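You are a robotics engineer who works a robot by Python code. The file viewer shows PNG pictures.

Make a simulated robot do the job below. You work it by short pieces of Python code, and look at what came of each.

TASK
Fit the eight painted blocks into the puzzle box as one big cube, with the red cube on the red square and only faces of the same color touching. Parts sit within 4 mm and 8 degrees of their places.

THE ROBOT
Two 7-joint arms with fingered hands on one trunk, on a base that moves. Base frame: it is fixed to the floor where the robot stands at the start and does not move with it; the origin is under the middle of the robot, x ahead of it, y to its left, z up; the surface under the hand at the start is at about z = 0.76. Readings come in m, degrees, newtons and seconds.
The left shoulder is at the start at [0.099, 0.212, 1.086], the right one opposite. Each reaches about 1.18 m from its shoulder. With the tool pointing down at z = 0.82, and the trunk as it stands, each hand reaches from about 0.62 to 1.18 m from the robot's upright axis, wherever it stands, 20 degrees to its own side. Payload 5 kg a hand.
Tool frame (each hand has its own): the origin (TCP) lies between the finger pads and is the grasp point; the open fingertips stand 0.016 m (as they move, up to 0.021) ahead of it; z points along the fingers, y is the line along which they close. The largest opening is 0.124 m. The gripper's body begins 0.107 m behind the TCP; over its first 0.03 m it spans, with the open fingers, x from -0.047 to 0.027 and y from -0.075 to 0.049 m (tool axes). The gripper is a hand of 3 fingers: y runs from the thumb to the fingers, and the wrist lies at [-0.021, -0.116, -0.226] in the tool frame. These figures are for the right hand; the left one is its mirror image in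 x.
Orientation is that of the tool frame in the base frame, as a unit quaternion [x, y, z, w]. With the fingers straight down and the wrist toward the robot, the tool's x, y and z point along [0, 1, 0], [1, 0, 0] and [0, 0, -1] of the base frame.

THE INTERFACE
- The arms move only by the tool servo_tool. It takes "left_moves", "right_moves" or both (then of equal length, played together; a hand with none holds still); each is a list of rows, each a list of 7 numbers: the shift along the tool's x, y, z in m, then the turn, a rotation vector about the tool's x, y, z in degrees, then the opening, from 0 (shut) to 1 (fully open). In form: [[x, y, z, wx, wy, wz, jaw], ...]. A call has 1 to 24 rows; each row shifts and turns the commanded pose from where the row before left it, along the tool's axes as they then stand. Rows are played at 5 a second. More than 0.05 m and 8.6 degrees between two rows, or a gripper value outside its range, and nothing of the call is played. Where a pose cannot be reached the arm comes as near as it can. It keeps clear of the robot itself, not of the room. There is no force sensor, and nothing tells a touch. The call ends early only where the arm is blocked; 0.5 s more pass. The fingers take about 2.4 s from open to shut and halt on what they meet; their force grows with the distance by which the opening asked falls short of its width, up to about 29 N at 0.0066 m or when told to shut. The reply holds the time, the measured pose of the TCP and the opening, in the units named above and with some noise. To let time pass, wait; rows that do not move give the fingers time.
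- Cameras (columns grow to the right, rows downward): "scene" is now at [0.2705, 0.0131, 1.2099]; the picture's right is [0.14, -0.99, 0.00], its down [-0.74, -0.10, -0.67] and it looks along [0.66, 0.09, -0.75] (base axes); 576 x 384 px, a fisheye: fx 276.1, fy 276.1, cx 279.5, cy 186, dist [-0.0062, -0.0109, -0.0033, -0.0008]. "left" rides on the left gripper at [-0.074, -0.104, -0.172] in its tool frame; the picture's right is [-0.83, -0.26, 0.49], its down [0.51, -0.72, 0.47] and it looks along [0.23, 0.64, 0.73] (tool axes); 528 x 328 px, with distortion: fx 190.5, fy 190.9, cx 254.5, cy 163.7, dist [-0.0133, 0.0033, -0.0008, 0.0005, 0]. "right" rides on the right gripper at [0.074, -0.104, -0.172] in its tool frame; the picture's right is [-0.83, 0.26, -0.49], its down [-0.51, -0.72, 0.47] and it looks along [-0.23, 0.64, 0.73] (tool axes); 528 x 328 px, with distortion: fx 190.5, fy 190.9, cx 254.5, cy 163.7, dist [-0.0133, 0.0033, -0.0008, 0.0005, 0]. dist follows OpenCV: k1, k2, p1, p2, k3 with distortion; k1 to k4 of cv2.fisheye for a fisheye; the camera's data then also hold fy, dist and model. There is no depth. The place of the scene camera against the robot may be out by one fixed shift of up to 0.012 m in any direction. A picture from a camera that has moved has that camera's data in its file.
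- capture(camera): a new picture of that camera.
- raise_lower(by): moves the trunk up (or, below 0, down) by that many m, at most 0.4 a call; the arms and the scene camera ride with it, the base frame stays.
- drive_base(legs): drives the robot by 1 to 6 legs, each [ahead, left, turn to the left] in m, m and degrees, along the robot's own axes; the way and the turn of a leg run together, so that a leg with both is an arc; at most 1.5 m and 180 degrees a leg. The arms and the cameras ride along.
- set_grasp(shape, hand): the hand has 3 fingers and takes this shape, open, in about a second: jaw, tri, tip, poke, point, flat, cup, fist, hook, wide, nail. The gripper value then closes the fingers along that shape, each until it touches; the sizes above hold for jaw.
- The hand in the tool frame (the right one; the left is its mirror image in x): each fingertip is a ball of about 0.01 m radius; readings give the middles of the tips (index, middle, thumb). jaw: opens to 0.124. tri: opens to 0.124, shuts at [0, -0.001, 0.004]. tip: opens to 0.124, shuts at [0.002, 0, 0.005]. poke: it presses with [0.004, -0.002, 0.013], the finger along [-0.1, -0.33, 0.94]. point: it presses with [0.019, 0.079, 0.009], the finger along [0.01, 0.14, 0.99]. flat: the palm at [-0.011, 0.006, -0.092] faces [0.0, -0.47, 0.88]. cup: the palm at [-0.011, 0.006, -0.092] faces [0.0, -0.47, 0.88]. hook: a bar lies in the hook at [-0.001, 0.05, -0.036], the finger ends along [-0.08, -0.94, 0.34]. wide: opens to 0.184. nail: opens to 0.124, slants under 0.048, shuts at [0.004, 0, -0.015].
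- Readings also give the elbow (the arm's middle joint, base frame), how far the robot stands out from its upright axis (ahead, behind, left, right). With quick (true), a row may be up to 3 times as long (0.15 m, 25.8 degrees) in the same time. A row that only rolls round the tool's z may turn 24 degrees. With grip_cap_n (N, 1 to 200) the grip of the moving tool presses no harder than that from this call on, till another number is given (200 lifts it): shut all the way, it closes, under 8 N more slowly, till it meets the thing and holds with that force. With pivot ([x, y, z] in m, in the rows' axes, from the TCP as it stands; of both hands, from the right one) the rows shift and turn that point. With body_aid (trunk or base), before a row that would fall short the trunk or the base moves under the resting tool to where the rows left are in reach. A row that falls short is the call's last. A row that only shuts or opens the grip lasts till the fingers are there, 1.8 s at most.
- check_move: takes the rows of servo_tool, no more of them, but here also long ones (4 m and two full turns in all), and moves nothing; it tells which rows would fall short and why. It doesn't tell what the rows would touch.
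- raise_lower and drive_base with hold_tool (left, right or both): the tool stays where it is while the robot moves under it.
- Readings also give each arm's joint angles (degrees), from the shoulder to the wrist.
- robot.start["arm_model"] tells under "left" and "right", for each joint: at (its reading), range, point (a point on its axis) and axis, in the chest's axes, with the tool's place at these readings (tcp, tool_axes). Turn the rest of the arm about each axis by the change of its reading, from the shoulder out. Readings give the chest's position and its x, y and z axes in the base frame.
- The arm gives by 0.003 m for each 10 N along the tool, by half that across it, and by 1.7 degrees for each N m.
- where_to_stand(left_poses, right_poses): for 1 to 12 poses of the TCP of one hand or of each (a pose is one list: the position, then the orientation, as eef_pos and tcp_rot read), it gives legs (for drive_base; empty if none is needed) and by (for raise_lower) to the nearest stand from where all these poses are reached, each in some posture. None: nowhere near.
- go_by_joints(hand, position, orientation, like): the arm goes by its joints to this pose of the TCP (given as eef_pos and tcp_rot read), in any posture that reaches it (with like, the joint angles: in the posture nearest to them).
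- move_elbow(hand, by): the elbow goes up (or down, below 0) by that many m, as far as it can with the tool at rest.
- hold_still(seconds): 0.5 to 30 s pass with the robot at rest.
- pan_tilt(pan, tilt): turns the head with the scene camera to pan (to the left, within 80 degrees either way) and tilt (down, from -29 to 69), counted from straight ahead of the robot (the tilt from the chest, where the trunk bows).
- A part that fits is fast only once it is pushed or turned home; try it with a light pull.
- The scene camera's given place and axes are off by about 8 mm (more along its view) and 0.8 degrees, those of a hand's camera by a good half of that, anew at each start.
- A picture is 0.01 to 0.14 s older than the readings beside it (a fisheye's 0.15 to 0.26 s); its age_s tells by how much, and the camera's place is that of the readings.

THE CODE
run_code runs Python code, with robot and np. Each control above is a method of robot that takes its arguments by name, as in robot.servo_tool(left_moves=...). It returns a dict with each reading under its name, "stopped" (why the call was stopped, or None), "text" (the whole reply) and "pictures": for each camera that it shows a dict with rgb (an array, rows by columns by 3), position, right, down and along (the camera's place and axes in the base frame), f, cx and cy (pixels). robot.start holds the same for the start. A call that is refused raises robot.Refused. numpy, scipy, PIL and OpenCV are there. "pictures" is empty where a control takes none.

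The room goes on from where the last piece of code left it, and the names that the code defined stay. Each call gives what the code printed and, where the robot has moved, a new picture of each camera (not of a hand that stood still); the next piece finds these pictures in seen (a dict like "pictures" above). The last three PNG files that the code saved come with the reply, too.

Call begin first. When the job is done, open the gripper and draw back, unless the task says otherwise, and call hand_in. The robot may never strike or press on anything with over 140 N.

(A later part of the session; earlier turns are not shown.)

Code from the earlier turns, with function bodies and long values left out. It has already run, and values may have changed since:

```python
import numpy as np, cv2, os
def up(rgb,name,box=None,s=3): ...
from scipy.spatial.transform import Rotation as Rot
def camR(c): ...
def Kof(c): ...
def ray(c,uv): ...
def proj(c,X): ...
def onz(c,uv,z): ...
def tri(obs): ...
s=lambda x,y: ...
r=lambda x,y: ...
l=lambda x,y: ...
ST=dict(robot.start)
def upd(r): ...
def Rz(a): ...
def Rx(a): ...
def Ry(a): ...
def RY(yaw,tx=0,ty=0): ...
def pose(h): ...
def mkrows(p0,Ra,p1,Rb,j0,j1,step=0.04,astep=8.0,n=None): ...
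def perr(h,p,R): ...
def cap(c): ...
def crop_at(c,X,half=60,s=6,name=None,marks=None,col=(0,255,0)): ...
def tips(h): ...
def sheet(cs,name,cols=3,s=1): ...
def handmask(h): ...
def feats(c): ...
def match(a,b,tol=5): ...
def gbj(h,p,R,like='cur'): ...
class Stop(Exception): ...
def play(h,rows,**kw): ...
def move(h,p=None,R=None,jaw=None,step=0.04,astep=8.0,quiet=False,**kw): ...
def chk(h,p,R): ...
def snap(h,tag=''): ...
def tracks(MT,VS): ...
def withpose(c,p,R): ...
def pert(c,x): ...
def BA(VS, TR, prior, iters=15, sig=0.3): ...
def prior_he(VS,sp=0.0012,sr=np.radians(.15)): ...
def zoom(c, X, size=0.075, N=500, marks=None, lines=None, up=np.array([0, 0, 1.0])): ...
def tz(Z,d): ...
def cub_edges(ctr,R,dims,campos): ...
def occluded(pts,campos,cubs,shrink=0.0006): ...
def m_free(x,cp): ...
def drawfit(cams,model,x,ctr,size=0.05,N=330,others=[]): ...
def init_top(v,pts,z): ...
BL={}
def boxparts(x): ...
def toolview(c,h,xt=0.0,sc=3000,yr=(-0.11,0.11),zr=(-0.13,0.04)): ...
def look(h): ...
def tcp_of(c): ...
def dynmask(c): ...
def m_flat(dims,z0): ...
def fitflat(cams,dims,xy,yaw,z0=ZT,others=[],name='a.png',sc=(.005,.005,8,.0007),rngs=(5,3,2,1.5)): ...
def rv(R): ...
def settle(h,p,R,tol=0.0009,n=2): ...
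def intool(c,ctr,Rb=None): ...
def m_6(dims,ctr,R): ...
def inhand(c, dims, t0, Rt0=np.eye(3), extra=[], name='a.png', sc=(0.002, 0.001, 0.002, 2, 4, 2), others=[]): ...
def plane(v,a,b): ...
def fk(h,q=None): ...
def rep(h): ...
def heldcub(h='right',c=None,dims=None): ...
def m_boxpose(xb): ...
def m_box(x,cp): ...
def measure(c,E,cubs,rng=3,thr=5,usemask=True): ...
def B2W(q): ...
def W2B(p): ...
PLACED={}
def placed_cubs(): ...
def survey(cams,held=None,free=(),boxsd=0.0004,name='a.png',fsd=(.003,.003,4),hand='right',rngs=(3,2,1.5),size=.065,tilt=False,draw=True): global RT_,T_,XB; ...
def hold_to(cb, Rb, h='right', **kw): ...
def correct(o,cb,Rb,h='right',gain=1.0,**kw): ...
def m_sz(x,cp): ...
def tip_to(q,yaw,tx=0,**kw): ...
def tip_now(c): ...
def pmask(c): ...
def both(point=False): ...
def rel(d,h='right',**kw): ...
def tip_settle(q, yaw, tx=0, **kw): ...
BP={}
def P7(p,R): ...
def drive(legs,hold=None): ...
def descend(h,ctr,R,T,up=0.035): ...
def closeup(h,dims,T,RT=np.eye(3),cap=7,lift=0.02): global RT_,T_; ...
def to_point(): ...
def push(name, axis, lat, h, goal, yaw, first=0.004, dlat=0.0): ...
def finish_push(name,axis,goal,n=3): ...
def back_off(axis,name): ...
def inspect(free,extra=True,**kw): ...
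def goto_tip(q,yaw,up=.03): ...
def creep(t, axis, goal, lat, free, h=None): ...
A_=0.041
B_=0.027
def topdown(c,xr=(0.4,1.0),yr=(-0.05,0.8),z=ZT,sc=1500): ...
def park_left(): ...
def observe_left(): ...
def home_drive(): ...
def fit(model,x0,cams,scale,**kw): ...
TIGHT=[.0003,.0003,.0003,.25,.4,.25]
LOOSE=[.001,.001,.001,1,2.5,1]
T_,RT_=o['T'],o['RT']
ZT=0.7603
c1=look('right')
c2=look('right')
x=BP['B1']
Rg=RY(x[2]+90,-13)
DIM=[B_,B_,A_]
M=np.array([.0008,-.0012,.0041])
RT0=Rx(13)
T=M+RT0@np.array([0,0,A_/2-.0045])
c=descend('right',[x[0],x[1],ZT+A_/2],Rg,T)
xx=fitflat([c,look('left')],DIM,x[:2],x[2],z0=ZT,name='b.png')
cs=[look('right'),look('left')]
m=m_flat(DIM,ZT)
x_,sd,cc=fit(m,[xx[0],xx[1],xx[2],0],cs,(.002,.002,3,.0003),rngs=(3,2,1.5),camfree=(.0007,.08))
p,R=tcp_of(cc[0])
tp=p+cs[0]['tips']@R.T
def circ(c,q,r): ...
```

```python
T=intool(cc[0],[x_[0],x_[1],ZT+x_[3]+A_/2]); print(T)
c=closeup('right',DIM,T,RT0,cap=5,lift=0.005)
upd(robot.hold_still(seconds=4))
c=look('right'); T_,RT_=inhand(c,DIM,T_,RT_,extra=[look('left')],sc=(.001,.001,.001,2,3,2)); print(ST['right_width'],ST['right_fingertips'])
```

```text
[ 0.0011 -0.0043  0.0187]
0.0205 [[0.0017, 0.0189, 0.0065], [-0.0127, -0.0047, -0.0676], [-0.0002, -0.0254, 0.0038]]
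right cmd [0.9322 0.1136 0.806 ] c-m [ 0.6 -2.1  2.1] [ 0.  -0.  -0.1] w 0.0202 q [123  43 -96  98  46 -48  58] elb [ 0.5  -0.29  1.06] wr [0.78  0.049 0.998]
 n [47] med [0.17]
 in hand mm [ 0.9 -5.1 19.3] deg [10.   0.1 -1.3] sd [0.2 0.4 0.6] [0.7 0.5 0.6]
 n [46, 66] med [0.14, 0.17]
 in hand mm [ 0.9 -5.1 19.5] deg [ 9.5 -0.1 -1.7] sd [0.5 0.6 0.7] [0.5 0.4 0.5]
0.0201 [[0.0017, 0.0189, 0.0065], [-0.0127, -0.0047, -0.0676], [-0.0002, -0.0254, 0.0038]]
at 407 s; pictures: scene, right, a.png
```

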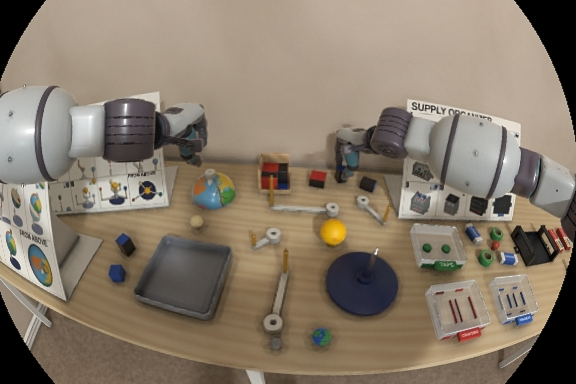

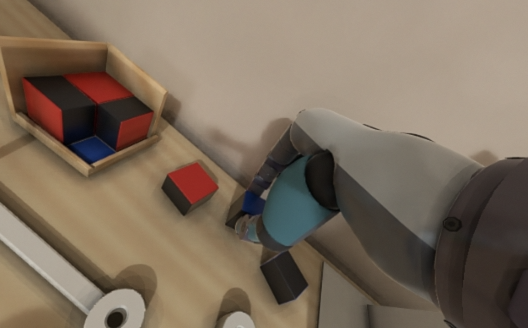

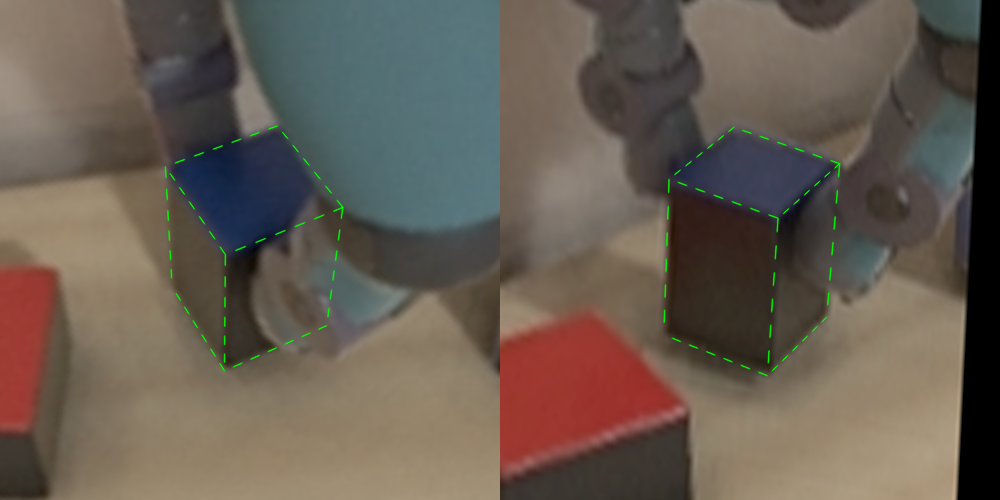

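```python
move('right',[0.915,0.11,0.89],step=.015,quiet=True)
move('right',[0.86,0.2,0.92],RY(60,-11),step=.03,quiet=True)
RB=RY(90); tgt=np.array([-.0568,-.0560,A_/2])
hold_to(tgt+[0,0,.11],RB,step=.03,quiet=True)
hold_to(tgt+[-.002,-.003,.052],RB,step=.015)
o=survey(both(),DIM,boxsd=.001); T_,RT_=o['T'],o['RT']
correct(o,tgt+[-.001,-.001,.028],RB,step=.006)
o=survey(both(),DIM,name='b.png'); T_,RT_=o['T'],o['RT']
def index_z(o):
    c=o['cams'][1]; p,R=tcp_of(c); q=W2B(p+R@c['tips'][0]); print('  index ball',np.round(q*1e3,1)); return q
index_z(o)
```

```text
right cmd [0.8743 0.2749 0.8621] c-m [ 0.3 -2.   0.7] [-0.2  0.3 -0. ] w 0.0215 q [120  26 -82  73 118 -62 -53] elb [ 0.57 -0.17  1.04] wr [0.898 0.125 1.064]
 n [201, 185] med [0.2, 0.16]
 box shift [ 0.4 -0.2] 0.36
  held c [-60.  -56.6  73.5] rot [-1.  -0.6 -0.4] bottom v [46.2 46.4 73.2 73.4] u [43.3 43.5 70.3 70.5] z [52.7 52.9 53.1 53.4] | T [ 1.7 -6.  18.2] [10.3 -0.4 -1.7]
right cmd [0.8768 0.2743 0.8371] c-m [ 1.1 -2.6  1.2] [0.2 0.2 0.2] w 0.0215 q [118  26 -82  72 119 -62 -56] elb [ 0.57 -0.17  1.03] wr [0.903 0.123 1.037]
 n [154, 143] med [0.22, 0.2]
 box shift [-0.  -0.2] 0.21
  held c [-57.3 -57.1  47.9] rot [ 1.  -0.3  2. ] bottom v [43.3 44.2 70.2 71.2] u [42.8 43.7 69.7 70.7] z [27.1 27.3 27.6 27.7] | T [ 1.1 -5.8 18.2] [ 9.3 -0.4 -3.5]
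  index ball [-57.5 -35.5  65.4]
at 416 s; pictures: scene, right, a.png, b.png
```

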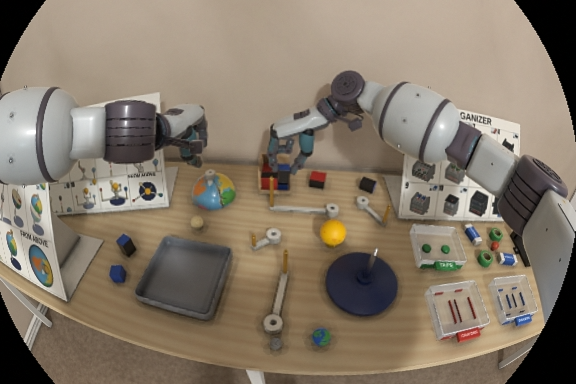

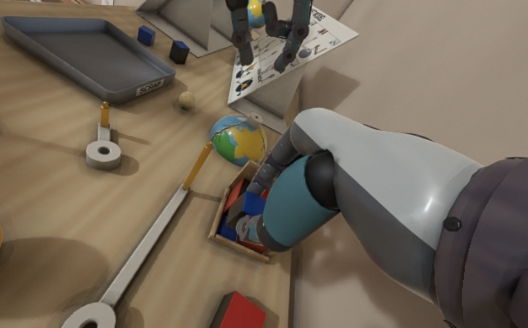

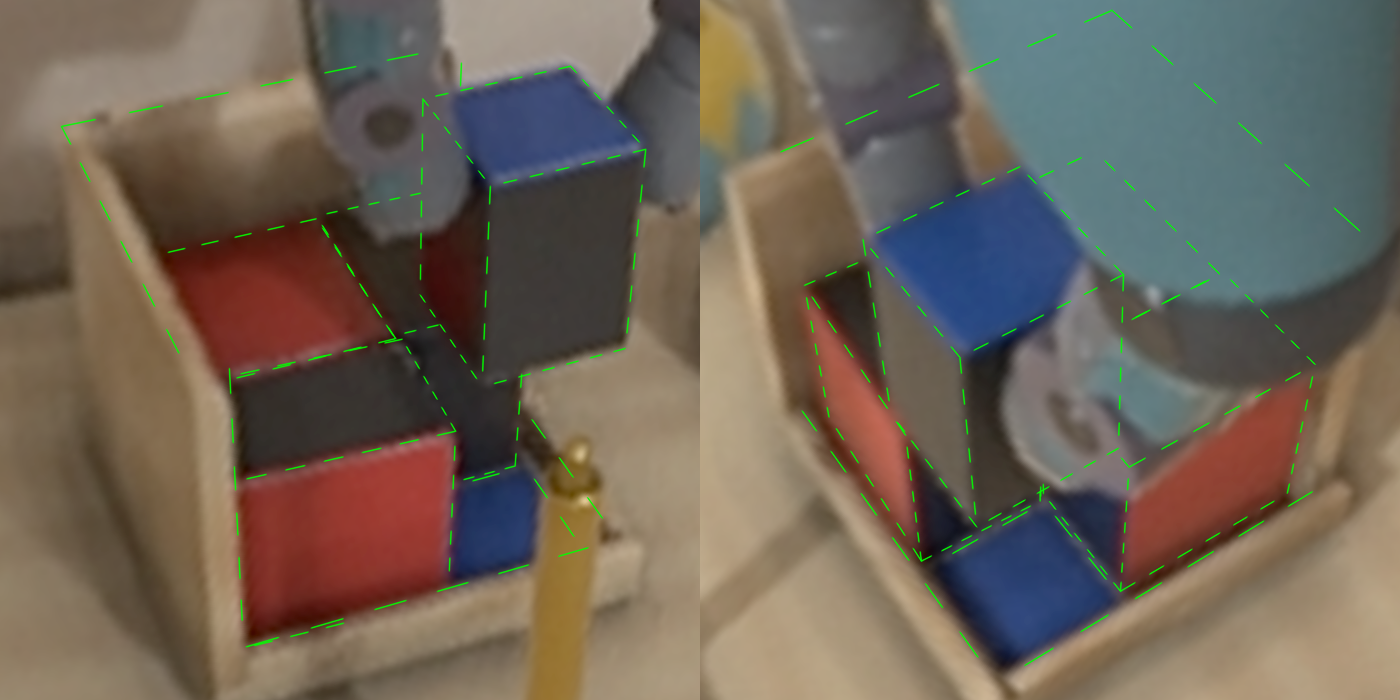

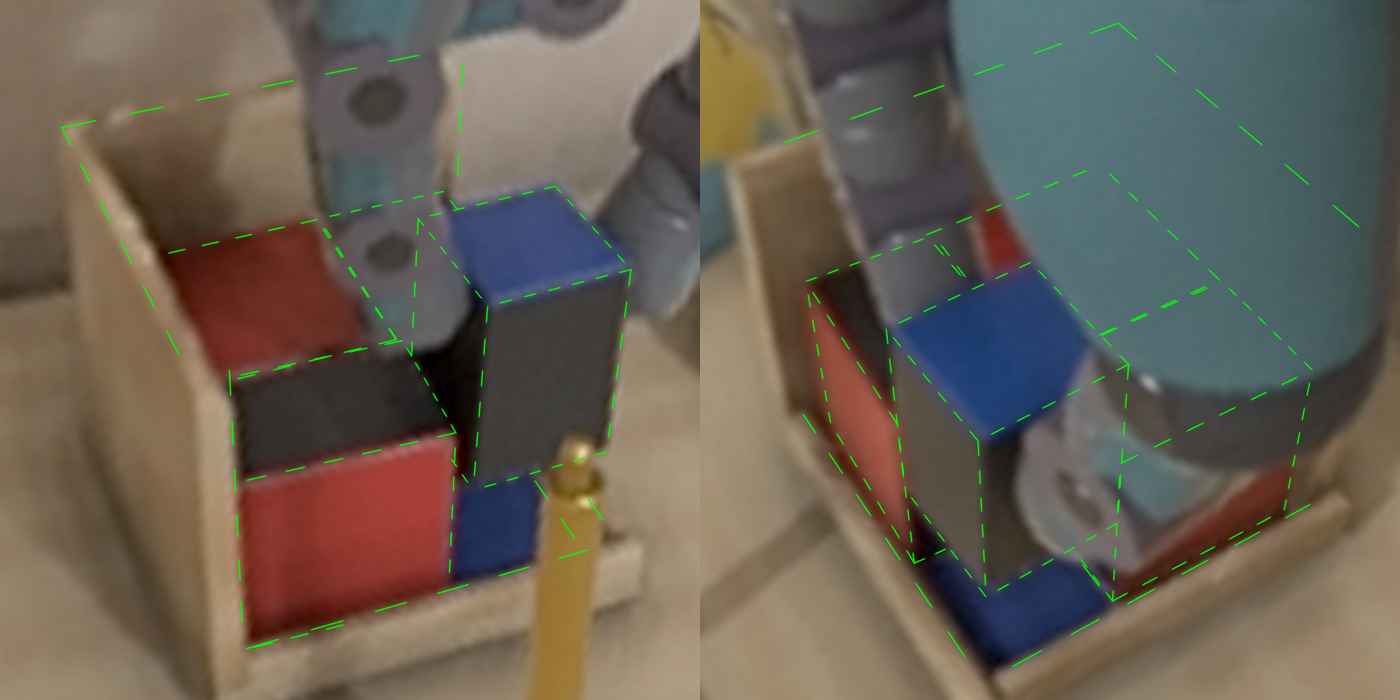

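```python
RT_=Rot.from_rotvec([9.7,-.3,-2.2],degrees=True).as_matrix(); T_=np.array([.0013,-.0058,.0184]); HELDSC=TIGHT
o=survey(both(),DIM,draw=False)
correct(o,tgt+[0,0,.017],RB,step=.004)
o=survey(both(),DIM,draw=False); q=index_z(o)
correct(o,np.r_[tgt[:2],o['c'][2]-(q[2]-.0512)],RB,step=.002)
o=survey(both(),DIM); q=index_z(o)
```

```text
n [155, 139] med [0.22, 0.2]
 box shift [ 0.3 -0.3] 0.25
  held c [-57.7 -57.2  47.9] rot [0.7 0.1 0.6] bottom v [44.1 44.4 71.1 71.4] u [43.3 43.6 70.3 70.6] z [27.2 27.2 27.5 27.5] | T [ 1.6 -5.8 18.4] [ 9.6 -0.2 -2.1]
right cmd [0.8776 0.2758 0.8267] c-m [ 1.6 -3.1  0.7] [-0.1  0.2  0. ] w 0.0223 q [117  26 -82  72 118 -61 -55] elb [ 0.57 -0.16  1.02] wr [0.901 0.126 1.028]
 n [147, 121] med [0.25, 0.2]
 box shift [0.2 0.3] 0.31
  held c [-57.5 -55.6  37.8] rot [0.3 0.1 0. ] bottom v [44. 44. 71. 71.] u [42.  42.1 69.  69.1] z [17.2 17.2 17.3 17.3] | T [ 1.5 -5.8 18.5] [ 9.6 -0.2 -2.2]
  index ball [-56.7 -33.6  55.3]
right cmd [0.8783 0.2755 0.8226] c-m [ 2.7 -2.3 -1.1] [ 0.   0.1 -0. ] w 0.0224 q [117  26 -82  72 118 -61 -55] elb [ 0.57 -0.16  1.02] wr [0.901 0.128 1.026]
 n [152, 114] med [0.21, 0.22]
 box shift [ 0.  -0.3] 0.46
  held c [-57.9 -55.6  35.4] rot [-0.4  0.1 -0.3] bottom v [44.3 44.5 71.3 71.5] u [42.2 42.3 69.2 69.3] z [14.7 14.8 14.9 15. ] | T [ 1.4 -5.6 18.4] [ 9.8 -0.2 -2. ]
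  index ball [-57.2 -34.3  52.1]
at 422 s; pictures: scene, right, a.png
```

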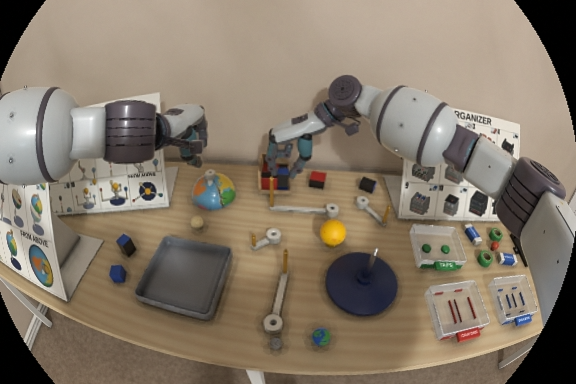

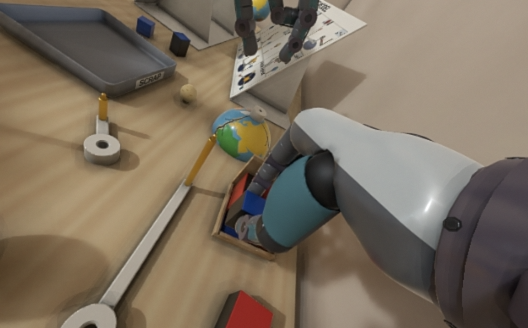

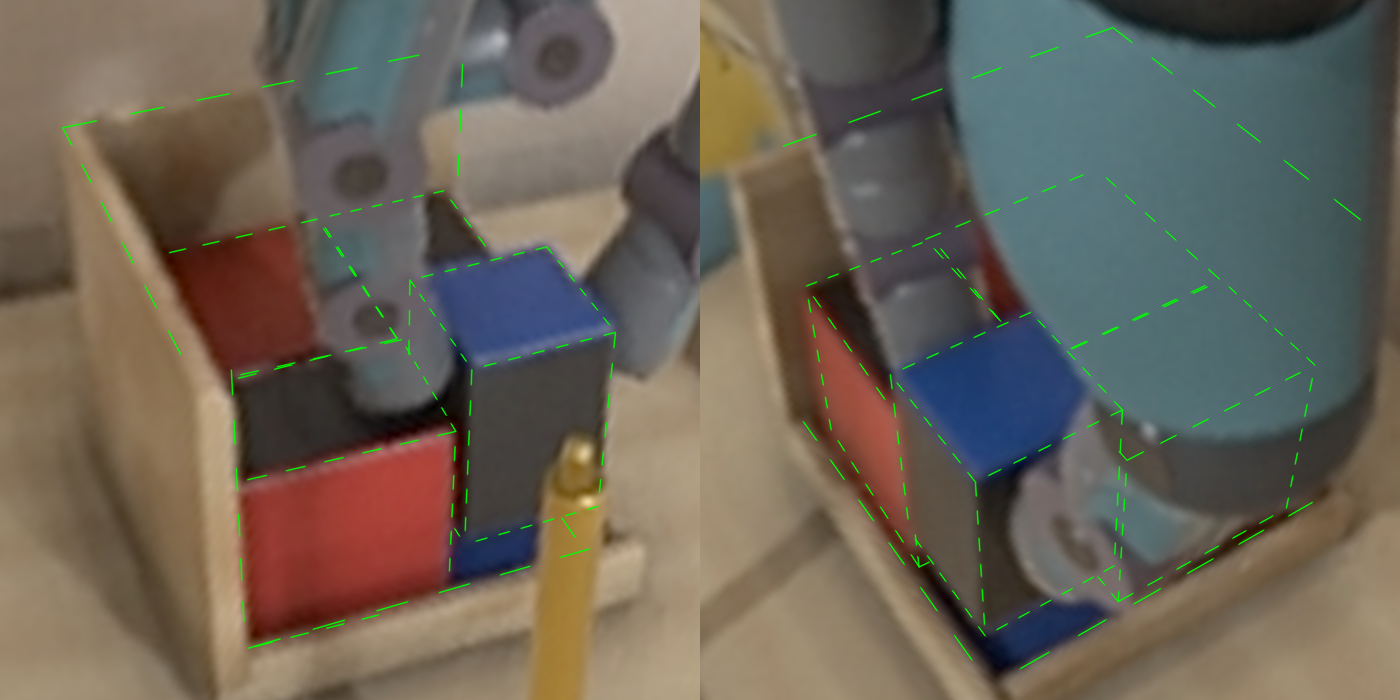

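```python
rel([.0012,0,-.001],quiet=True)
o=survey(both(),DIM,draw=False); q=index_z(o)
assert -o['c'][0]+B_/2<.072 and -o['c'][1]+B_/2<.072
play('right',[[0,0,0,0,0,0,0.275]]); upd(robot.hold_still(seconds=0.8)); print(ST['right_width'])
ca=both(); sheet([zoom(c,B2W([-.045,-.045,.035]),.06,600) for c in ca],'b.png',2)
rel([0,0,.025],step=.005,quiet=True)
rel([0,-.02,.05],step=.02,quiet=True)
HELDSC=LOOSE
PLACED['B1']=dict(c=tgt.copy(),yaw=0.,dims=DIM)
o=inspect(['B1','R3'])
sheet([zoom(c,B2W([-.04,-.035,.03]),.055,750) for c in o['cams']],'c.png',2)
```

```text
n [152, 124] med [0.25, 0.2]
 box shift [ 0.3 -0. ] 0.38
  held c [-57.1 -55.5  35.1] rot [-0.3  0.3 -0.1] bottom v [43.6 43.7 70.6 70.7] u [42.1 42.1 69.1 69.1] z [14.5 14.6 14.6 14.8] | T [ 1.4 -5.6 18.3] [ 9.8 -0.2 -2. ]
  index ball [-56.2 -33.9  51.7]
0.0293
 n [213, 268] med [0.3, 0.19]
 box shift [-0.2  0.4] 0.41
  R3 v [41.4 68.4] u [ 0.1 41.1] yaw -1.6 dz 0.2 tilt [0. 0.] sd [0.2 0.2] 0.7
  B1 v [42.7 69.7] u [41.8 68.8] yaw -2.1 dz -0.0 tilt [ 0. -0.] sd [0.3 0.2] 0.8
at 433 s; pictures: scene, right, b.png, a.png, c.png
```

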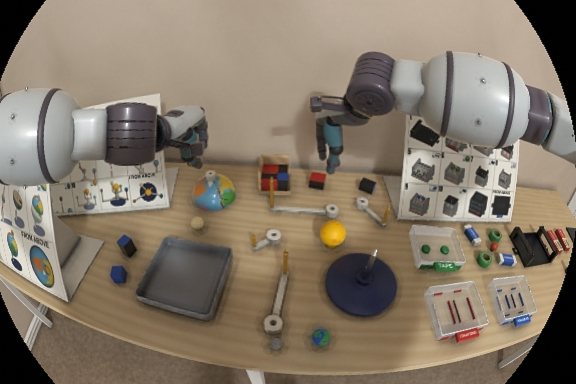

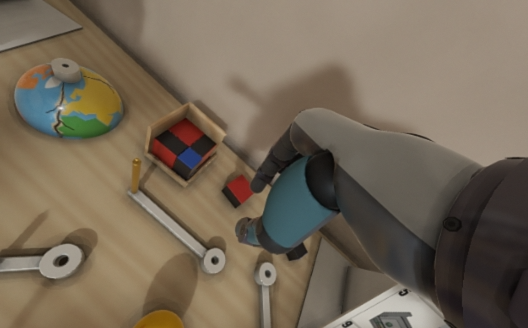

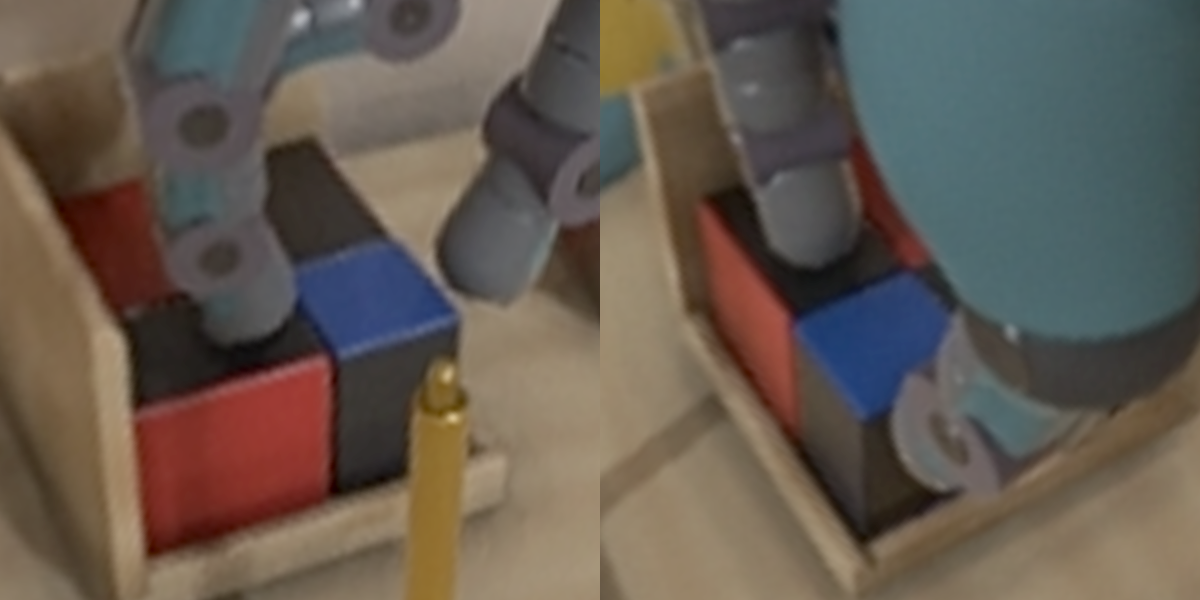

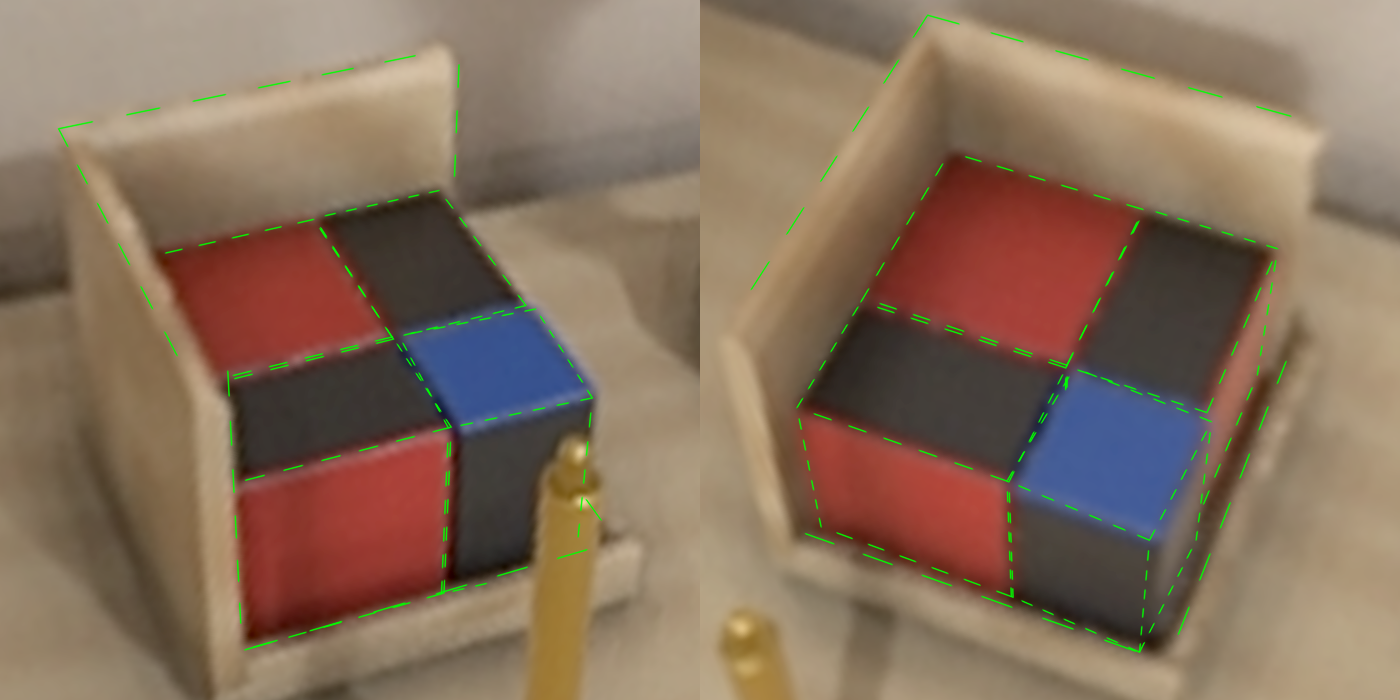

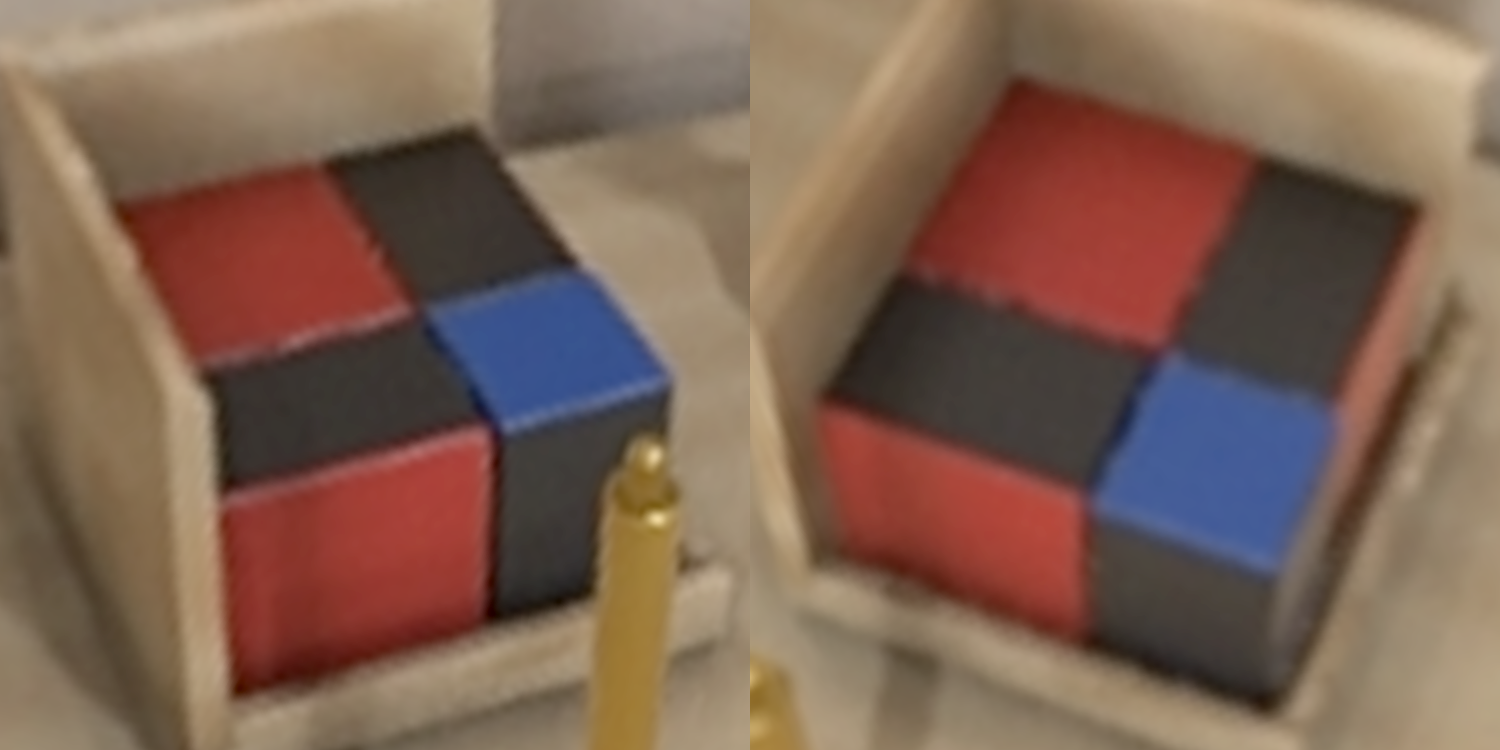

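```python
x=BP['R1']; Rg=RY(x[2]+180); T=[.001,-.001,.0108]; DIM=[A_,A_,B_]
move('right',[0.88,0.16,0.88],Rg,jaw=0.48,quiet=True); c1=look('right')
x=fitflat([c1,look('left')],DIM,x[:2],x[2],z0=ZT,name=None); Rg=RY(x[2]+180)
c=descend('right',[x[0],x[1],ZT+B_/2],Rg,T,up=.05)
xx=fitflat([c],DIM,x[:2],x[2],z0=ZT,name=None); print(intool(c,[xx[0],xx[1],ZT+B_/2]))
c=closeup('right',DIM,T)
```

```text
n [47, 81] med [0.11, 0.19]
 fit [   0.9152    0.1827 -101.7587   -0.0001] sd [0.0006 0.0005 0.4838 0.0005]
 hover err [ 1.  -4.9  1.5]
right cmd [0.9174 0.1786 0.7861] c-m [ 0.6 -1.8 -0.1] [-0.2  0.  -0.3] w 0.0575 q [121  30 -92  70 114 -57 -47] elb [ 0.56 -0.2   1.05] wr [0.914 0.062 1.011]
   settle err mm [-0.6  2.9 -2.4] deg [-0.29  0.   -0.25]
   settle err mm [0.9 0.3 0.6] deg [-0.21  0.07 -0.33]
   settle err mm [ 0.4 -0.7  0.7] deg [-0.19  0.06 -0.33]
 n [68] med [0.12]
 fit [   0.9149    0.1821 -101.6673   -0.0004] sd [0.0006 0.0006 0.4305 0.0006]
[ 0.0007 -0.0024  0.01  ]
0.034 [[0.0012, 0.0271, 0.0052], [-0.0132, -0.0031, -0.0697], [0.0003, -0.0304, 0.0034]]
right cmd [0.9177 0.1814 0.8045] c-m [ 0.9 -2.4 -0.7] [-0.2  0.  -0.3] w 0.034 q [122  30 -91  70 113 -58 -46] elb [ 0.56 -0.2   1.06] wr [0.914 0.064 1.029]
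 n [49] med [0.1]
 in hand mm [ 0.4 -1.5 11.2] deg [-0.4 -0.8 -0.2] sd [0.2 0.3 0.6] [0.6 0.5 0.4]
at 445 s; pictures: scene, right, a.png
```

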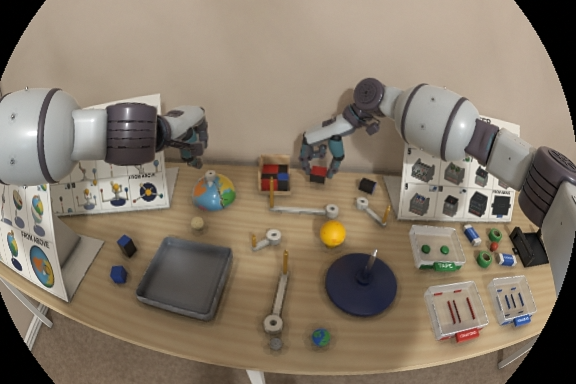

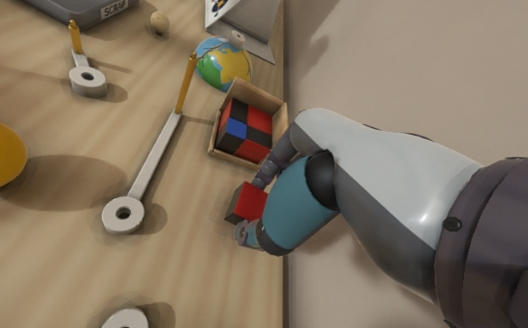

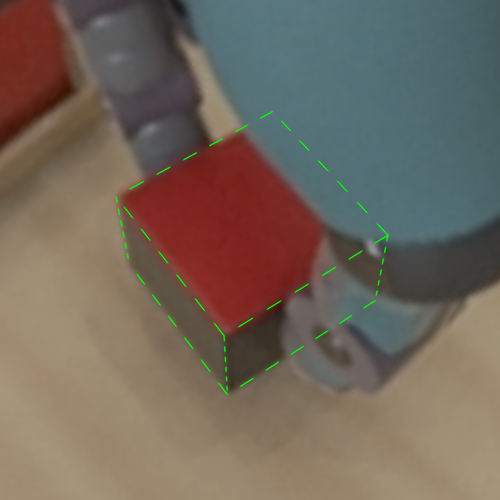

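```python
move('right',[0.905,0.18,0.89],step=.02,quiet=True)
RB=RY(90); tgt=np.array([-.0222,-.0515,A_+B_/2])
hold_to(tgt+[-.006,0,.06],RB,step=.03,quiet=True)
hold_to(tgt+[-.006,0,.035],RB,step=.015)
o=survey(both(),DIM,boxsd=.001,name='b.png'); T_,RT_=o['T'],o['RT']
correct(o,tgt+[-.002,0,.008],RB,step=.005)
o=survey(both(),DIM); index_z(o)
```

```text
right cmd [0.904  0.2837 0.8702] c-m [-1.7 -3.2 -0.1] [ 0.1  0.2 -0. ] w 0.0339 q [125  18 -87  62 117 -69 -54] elb [ 0.59 -0.1   1.08] wr [0.934 0.176 1.096]
 n [245, 263] med [0.25, 0.19]
 box shift [0.8 0.4] 0.46
  held c [-27.3 -47.8  90.3] rot [-1.2 -1.2 -0.3] bottom v [ 6.4  6.7 47.4 47.7] u [27.4 27.7 68.4 68.7] z [75.9 76.8 76.8 77.7] | T [ 0.5 -2.3 10.4] [ 0.9 -1.8 -0.2]
right cmd [0.9076 0.28   0.8424] c-m [-0.4 -4.   1.6] [-0.1  0.2 -0.2] w 0.0339 q [123  18 -87  61 118 -69 -57] elb [ 0.59 -0.1   1.06] wr [0.942 0.165 1.064]
 n [210, 251] med [0.26, 0.24]
 box shift [ 0.4 -0. ] 0.24
  held c [-25.4 -52.4  61.8] rot [ 0.5 -0.2  0.7] bottom v [ 4.6  5.1 45.6 46.1] u [31.5 32.  72.5 73. ] z [48.1 48.2 48.4 48.6] | T [ 0.8 -2.5  9.2] [ 0.5 -1.9 -0.6]
  index ball [-25.4 -24.1  64.6]
at 453 s; pictures: scene, right, b.png, a.png
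```

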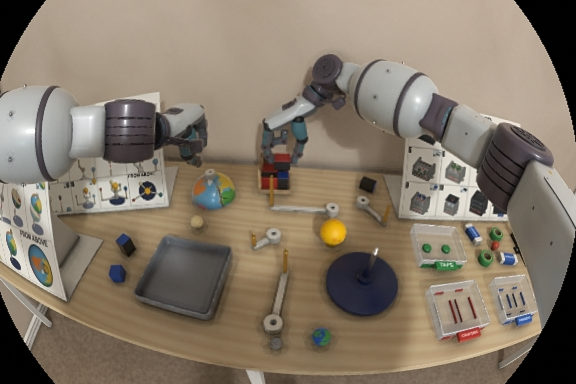

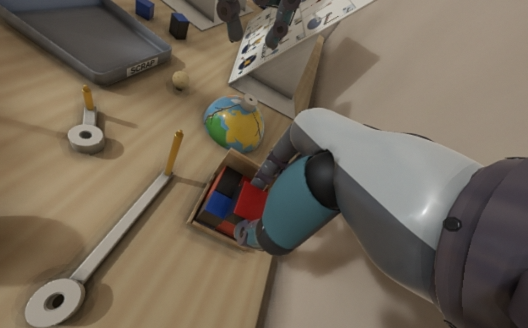

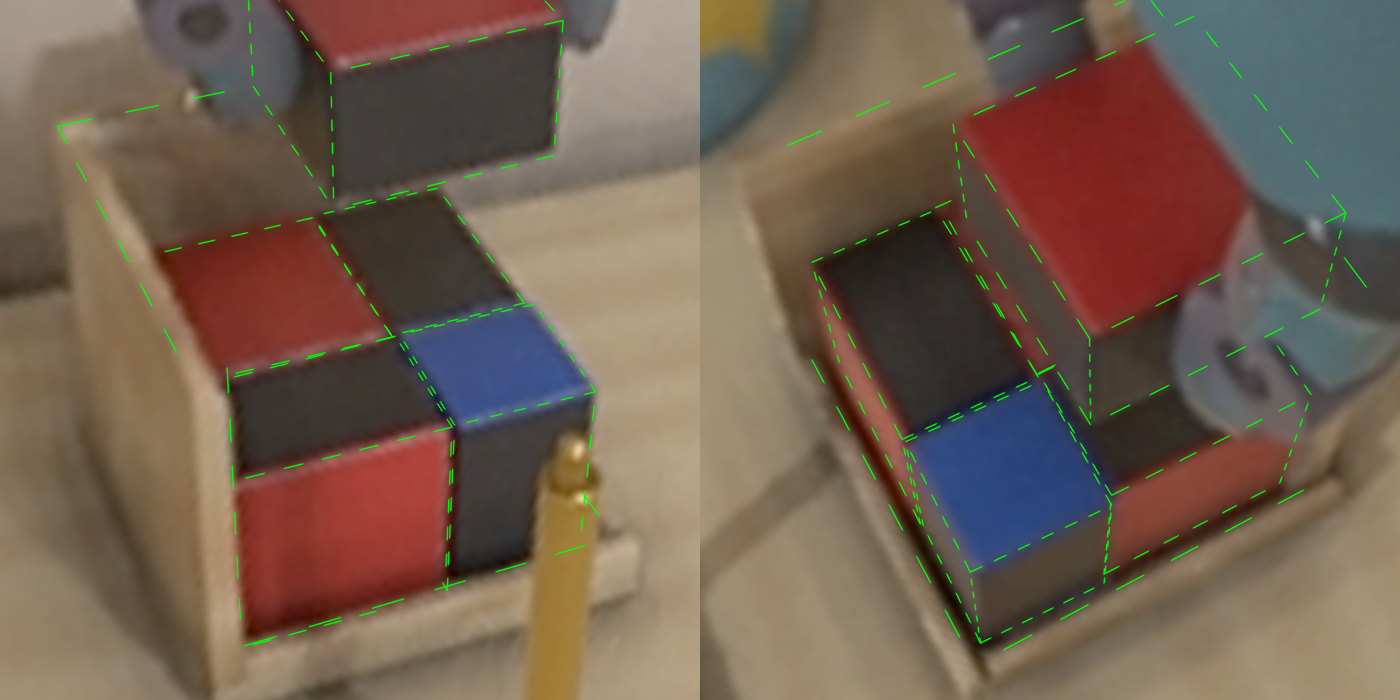

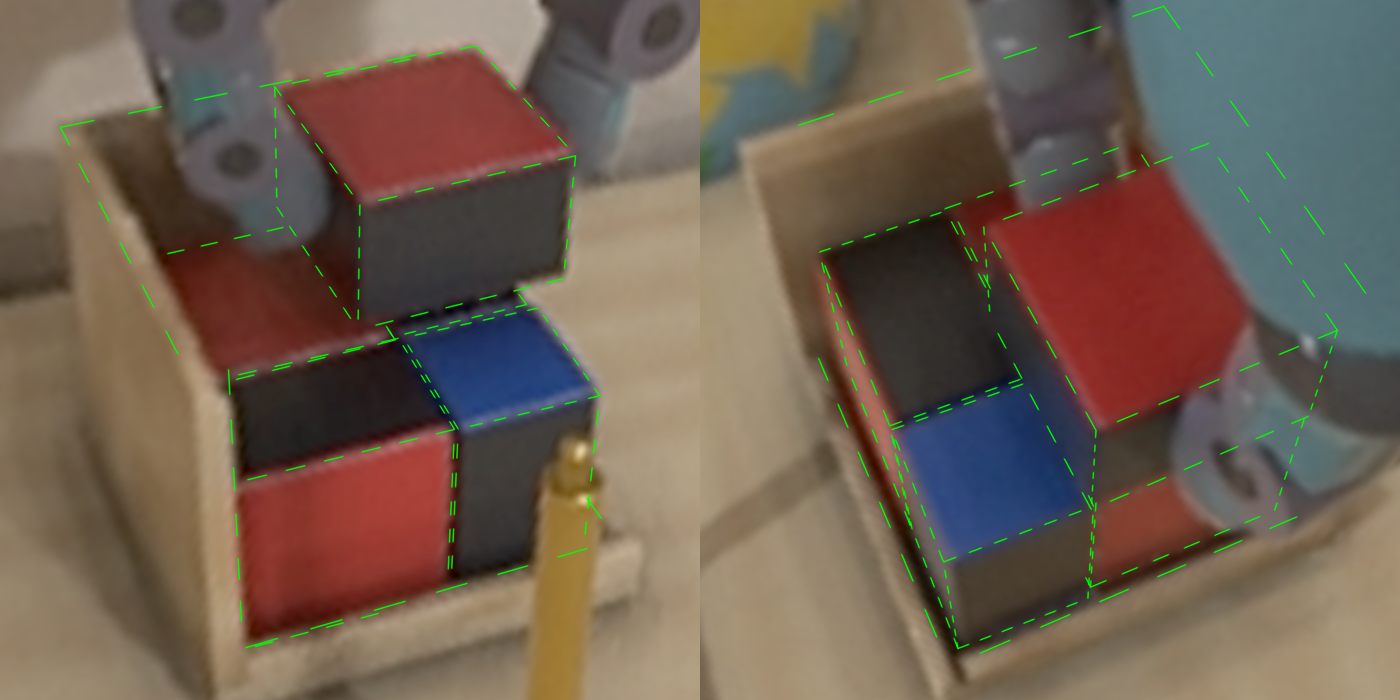

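```python
T_,RT_=o['T'],o['RT']; HELDSC=TIGHT
correct(o,tgt+[0,0.001,.003],RB,step=.002)
o=survey(both(),DIM,draw=False)
correct(o,tgt+[0,0.001,.0003],RB,step=.001)
o=survey(both(),DIM,name='b.png')
play('right',[[0,0,0,0,0,0,0.385]]); upd(robot.hold_still(seconds=0.6)); print(ST['right_width'])
rel([0,0,.025],step=.005,quiet=True)
rel([-.02,-.02,.04],step=.02,quiet=True)
HELDSC=LOOSE
PLACED['R1']=dict(c=np.r_[o['c'][:2],A_+B_/2],yaw=0.,dims=DIM)
to_point()
o=inspect(['R1'])
```

```text
right cmd [0.9107 0.2821 0.8381] c-m [ 0.8 -2.2  2.1] [-0.1 -0.   0.1] w 0.0339 q [123  18 -87  60 118 -69 -56] elb [ 0.59 -0.1   1.06] wr [0.945 0.167 1.06 ]
 n [200, 266] med [0.21, 0.21]
 box shift [ 0.4 -0.4] 0.27
  held c [-23.2 -51.6  57.8] rot [-0.   0.4 -0.4] bottom v [ 2.6  2.9 43.6 43.9] u [30.9 31.2 71.9 72.2] z [44.1 44.1 44.4 44.4] | T [ 0.9 -2.6  9.1] [ 0.5 -1.8 -0.5]
right cmd [0.9115 0.2832 0.8351] c-m [ 0.3 -2.8  0.5] [-0.2  0.1 -0. ] w 0.0339 q [123  18 -87  60 118 -68 -56] elb [ 0.59 -0.1   1.06] wr [0.944 0.17  1.058]
 n [207, 272] med [0.27, 0.29]
 box shift [0.9 0. ] 0.23
  held c [-22.6 -50.   55.6] rot [ 0.2 -0.5  0.3] bottom v [ 1.9  2.1 42.9 43.1] u [29.4 29.6 70.4 70.6] z [41.9 42.  42.2 42.4] | T [ 0.8 -2.4  9.2] [ 0.4 -2.2 -0.6]
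0.0487
 n [241, 288] med [0.27, 0.19]
 box shift [-1.   0.3] 0.26
  R1 v [ 2.4 43.4] u [29.5 70.5] yaw 0.1 dz 0.0 tilt [ 0. -0.] sd [0.3 0.2] 0.5
at 469 s; pictures: scene, right, b.png, a.png
```

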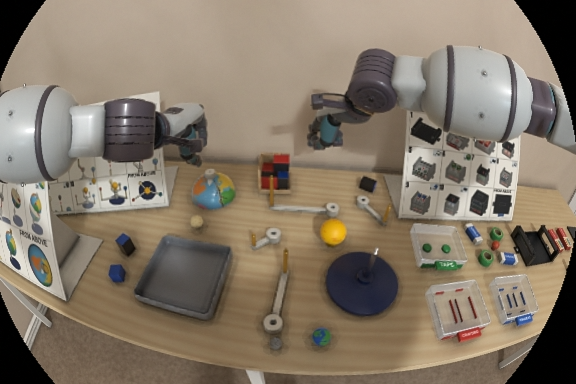

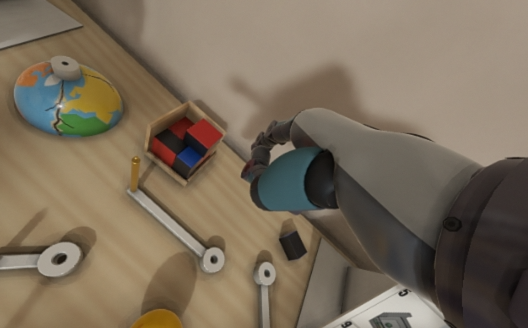

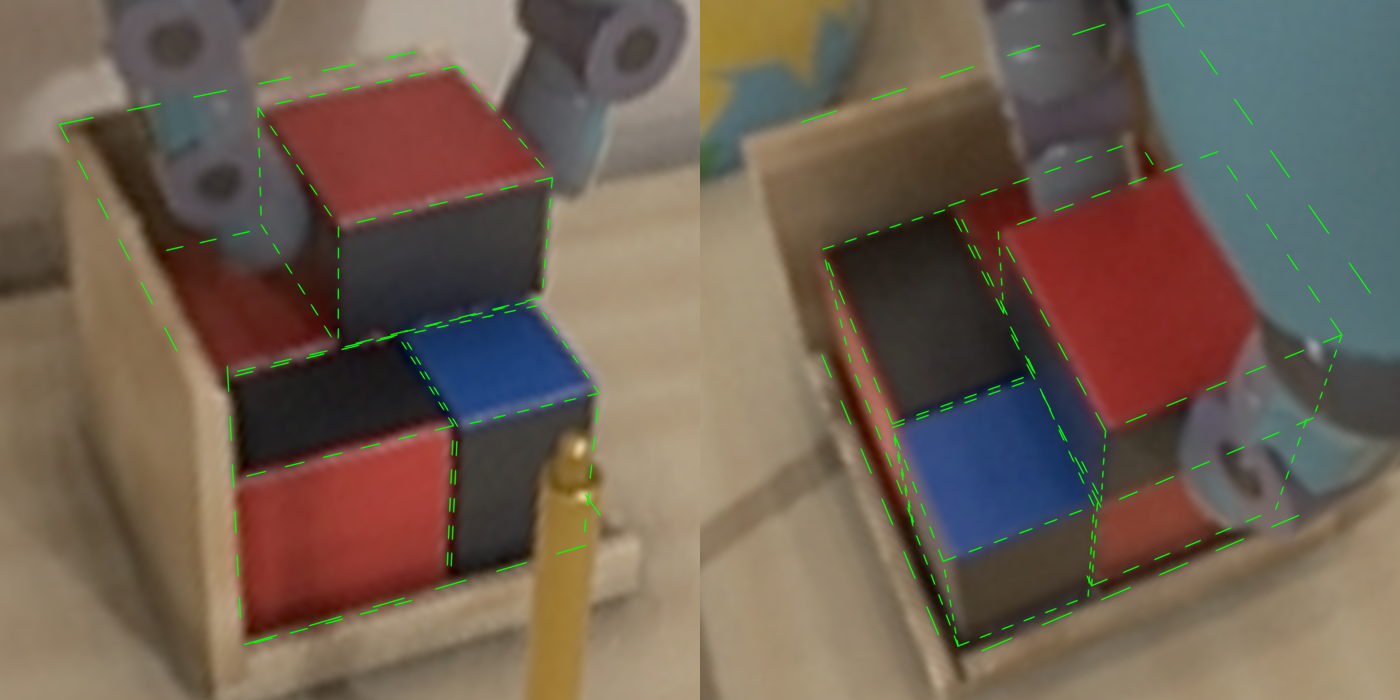

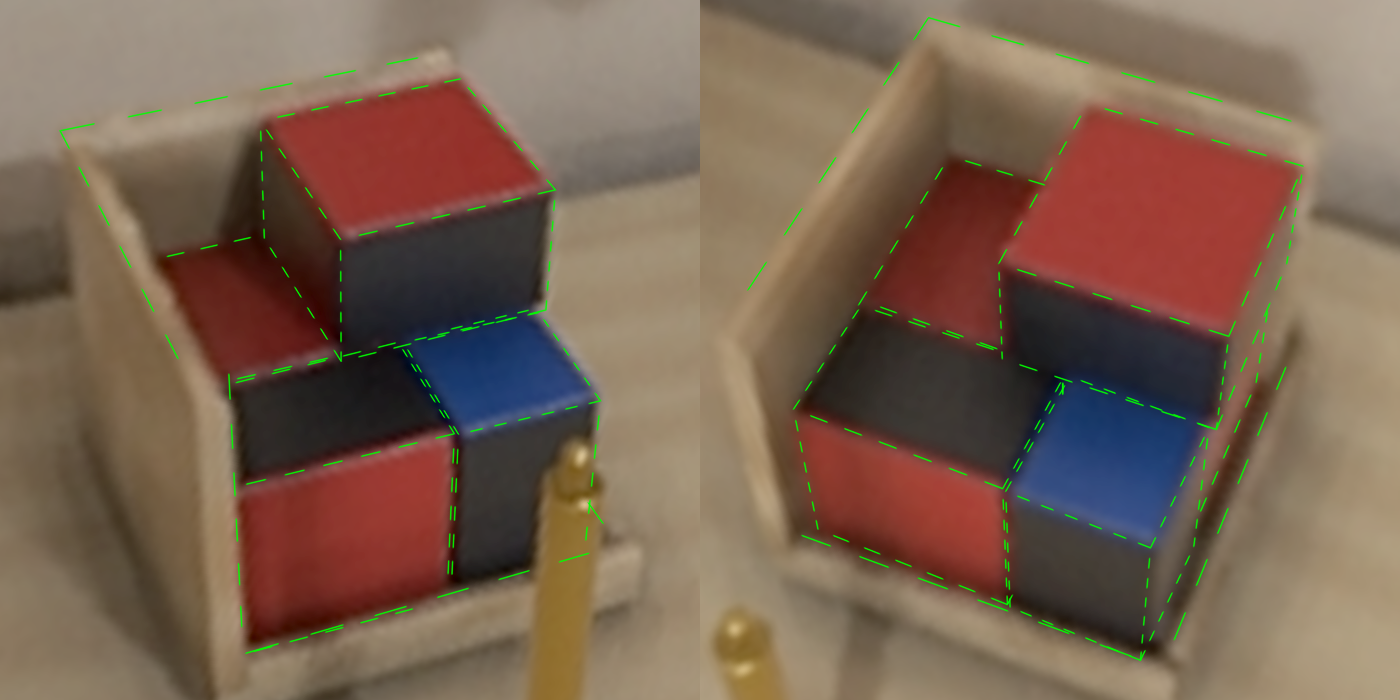

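```python
t=goto_tip([-.022,-.089,.0555],62)
rel([-.0222-t[0],.002,.0555-t[2]],quiet=True)
rel([0.0005,-.066-(t[1]+.002),0],step=.003,quiet=True)
PLACED['R1']['c'][1]=-.0577+A_/2
o=survey(both(),free=['R1'],name='b.png'); t=tip_now(o['cams'][1]); print(t*1e3)
```

```text
n [246, 252] med [0.25, 0.22]
 box shift [ 0.  -0.3] 0.27
 tip err [-0.5 -4.6  1.1]
 n [242, 268] med [0.27, 0.2]
 box shift [-0.1 -0.2] 0.23
 tip [-22.4 -88.4  55.9]
 n [238, 258] med [0.29, 0.23]
 box shift [-0.2 -0.2] 0.3
  R1 v [ 1.5 42.5] u [17.5 58.5] yaw -2.2 dz 0.2 tilt [-0. -0.] sd [0.3 0.2] 0.6
[-20.5775 -67.3856  55.635 ]
at 478 s; pictures: scene, right, b.png
```

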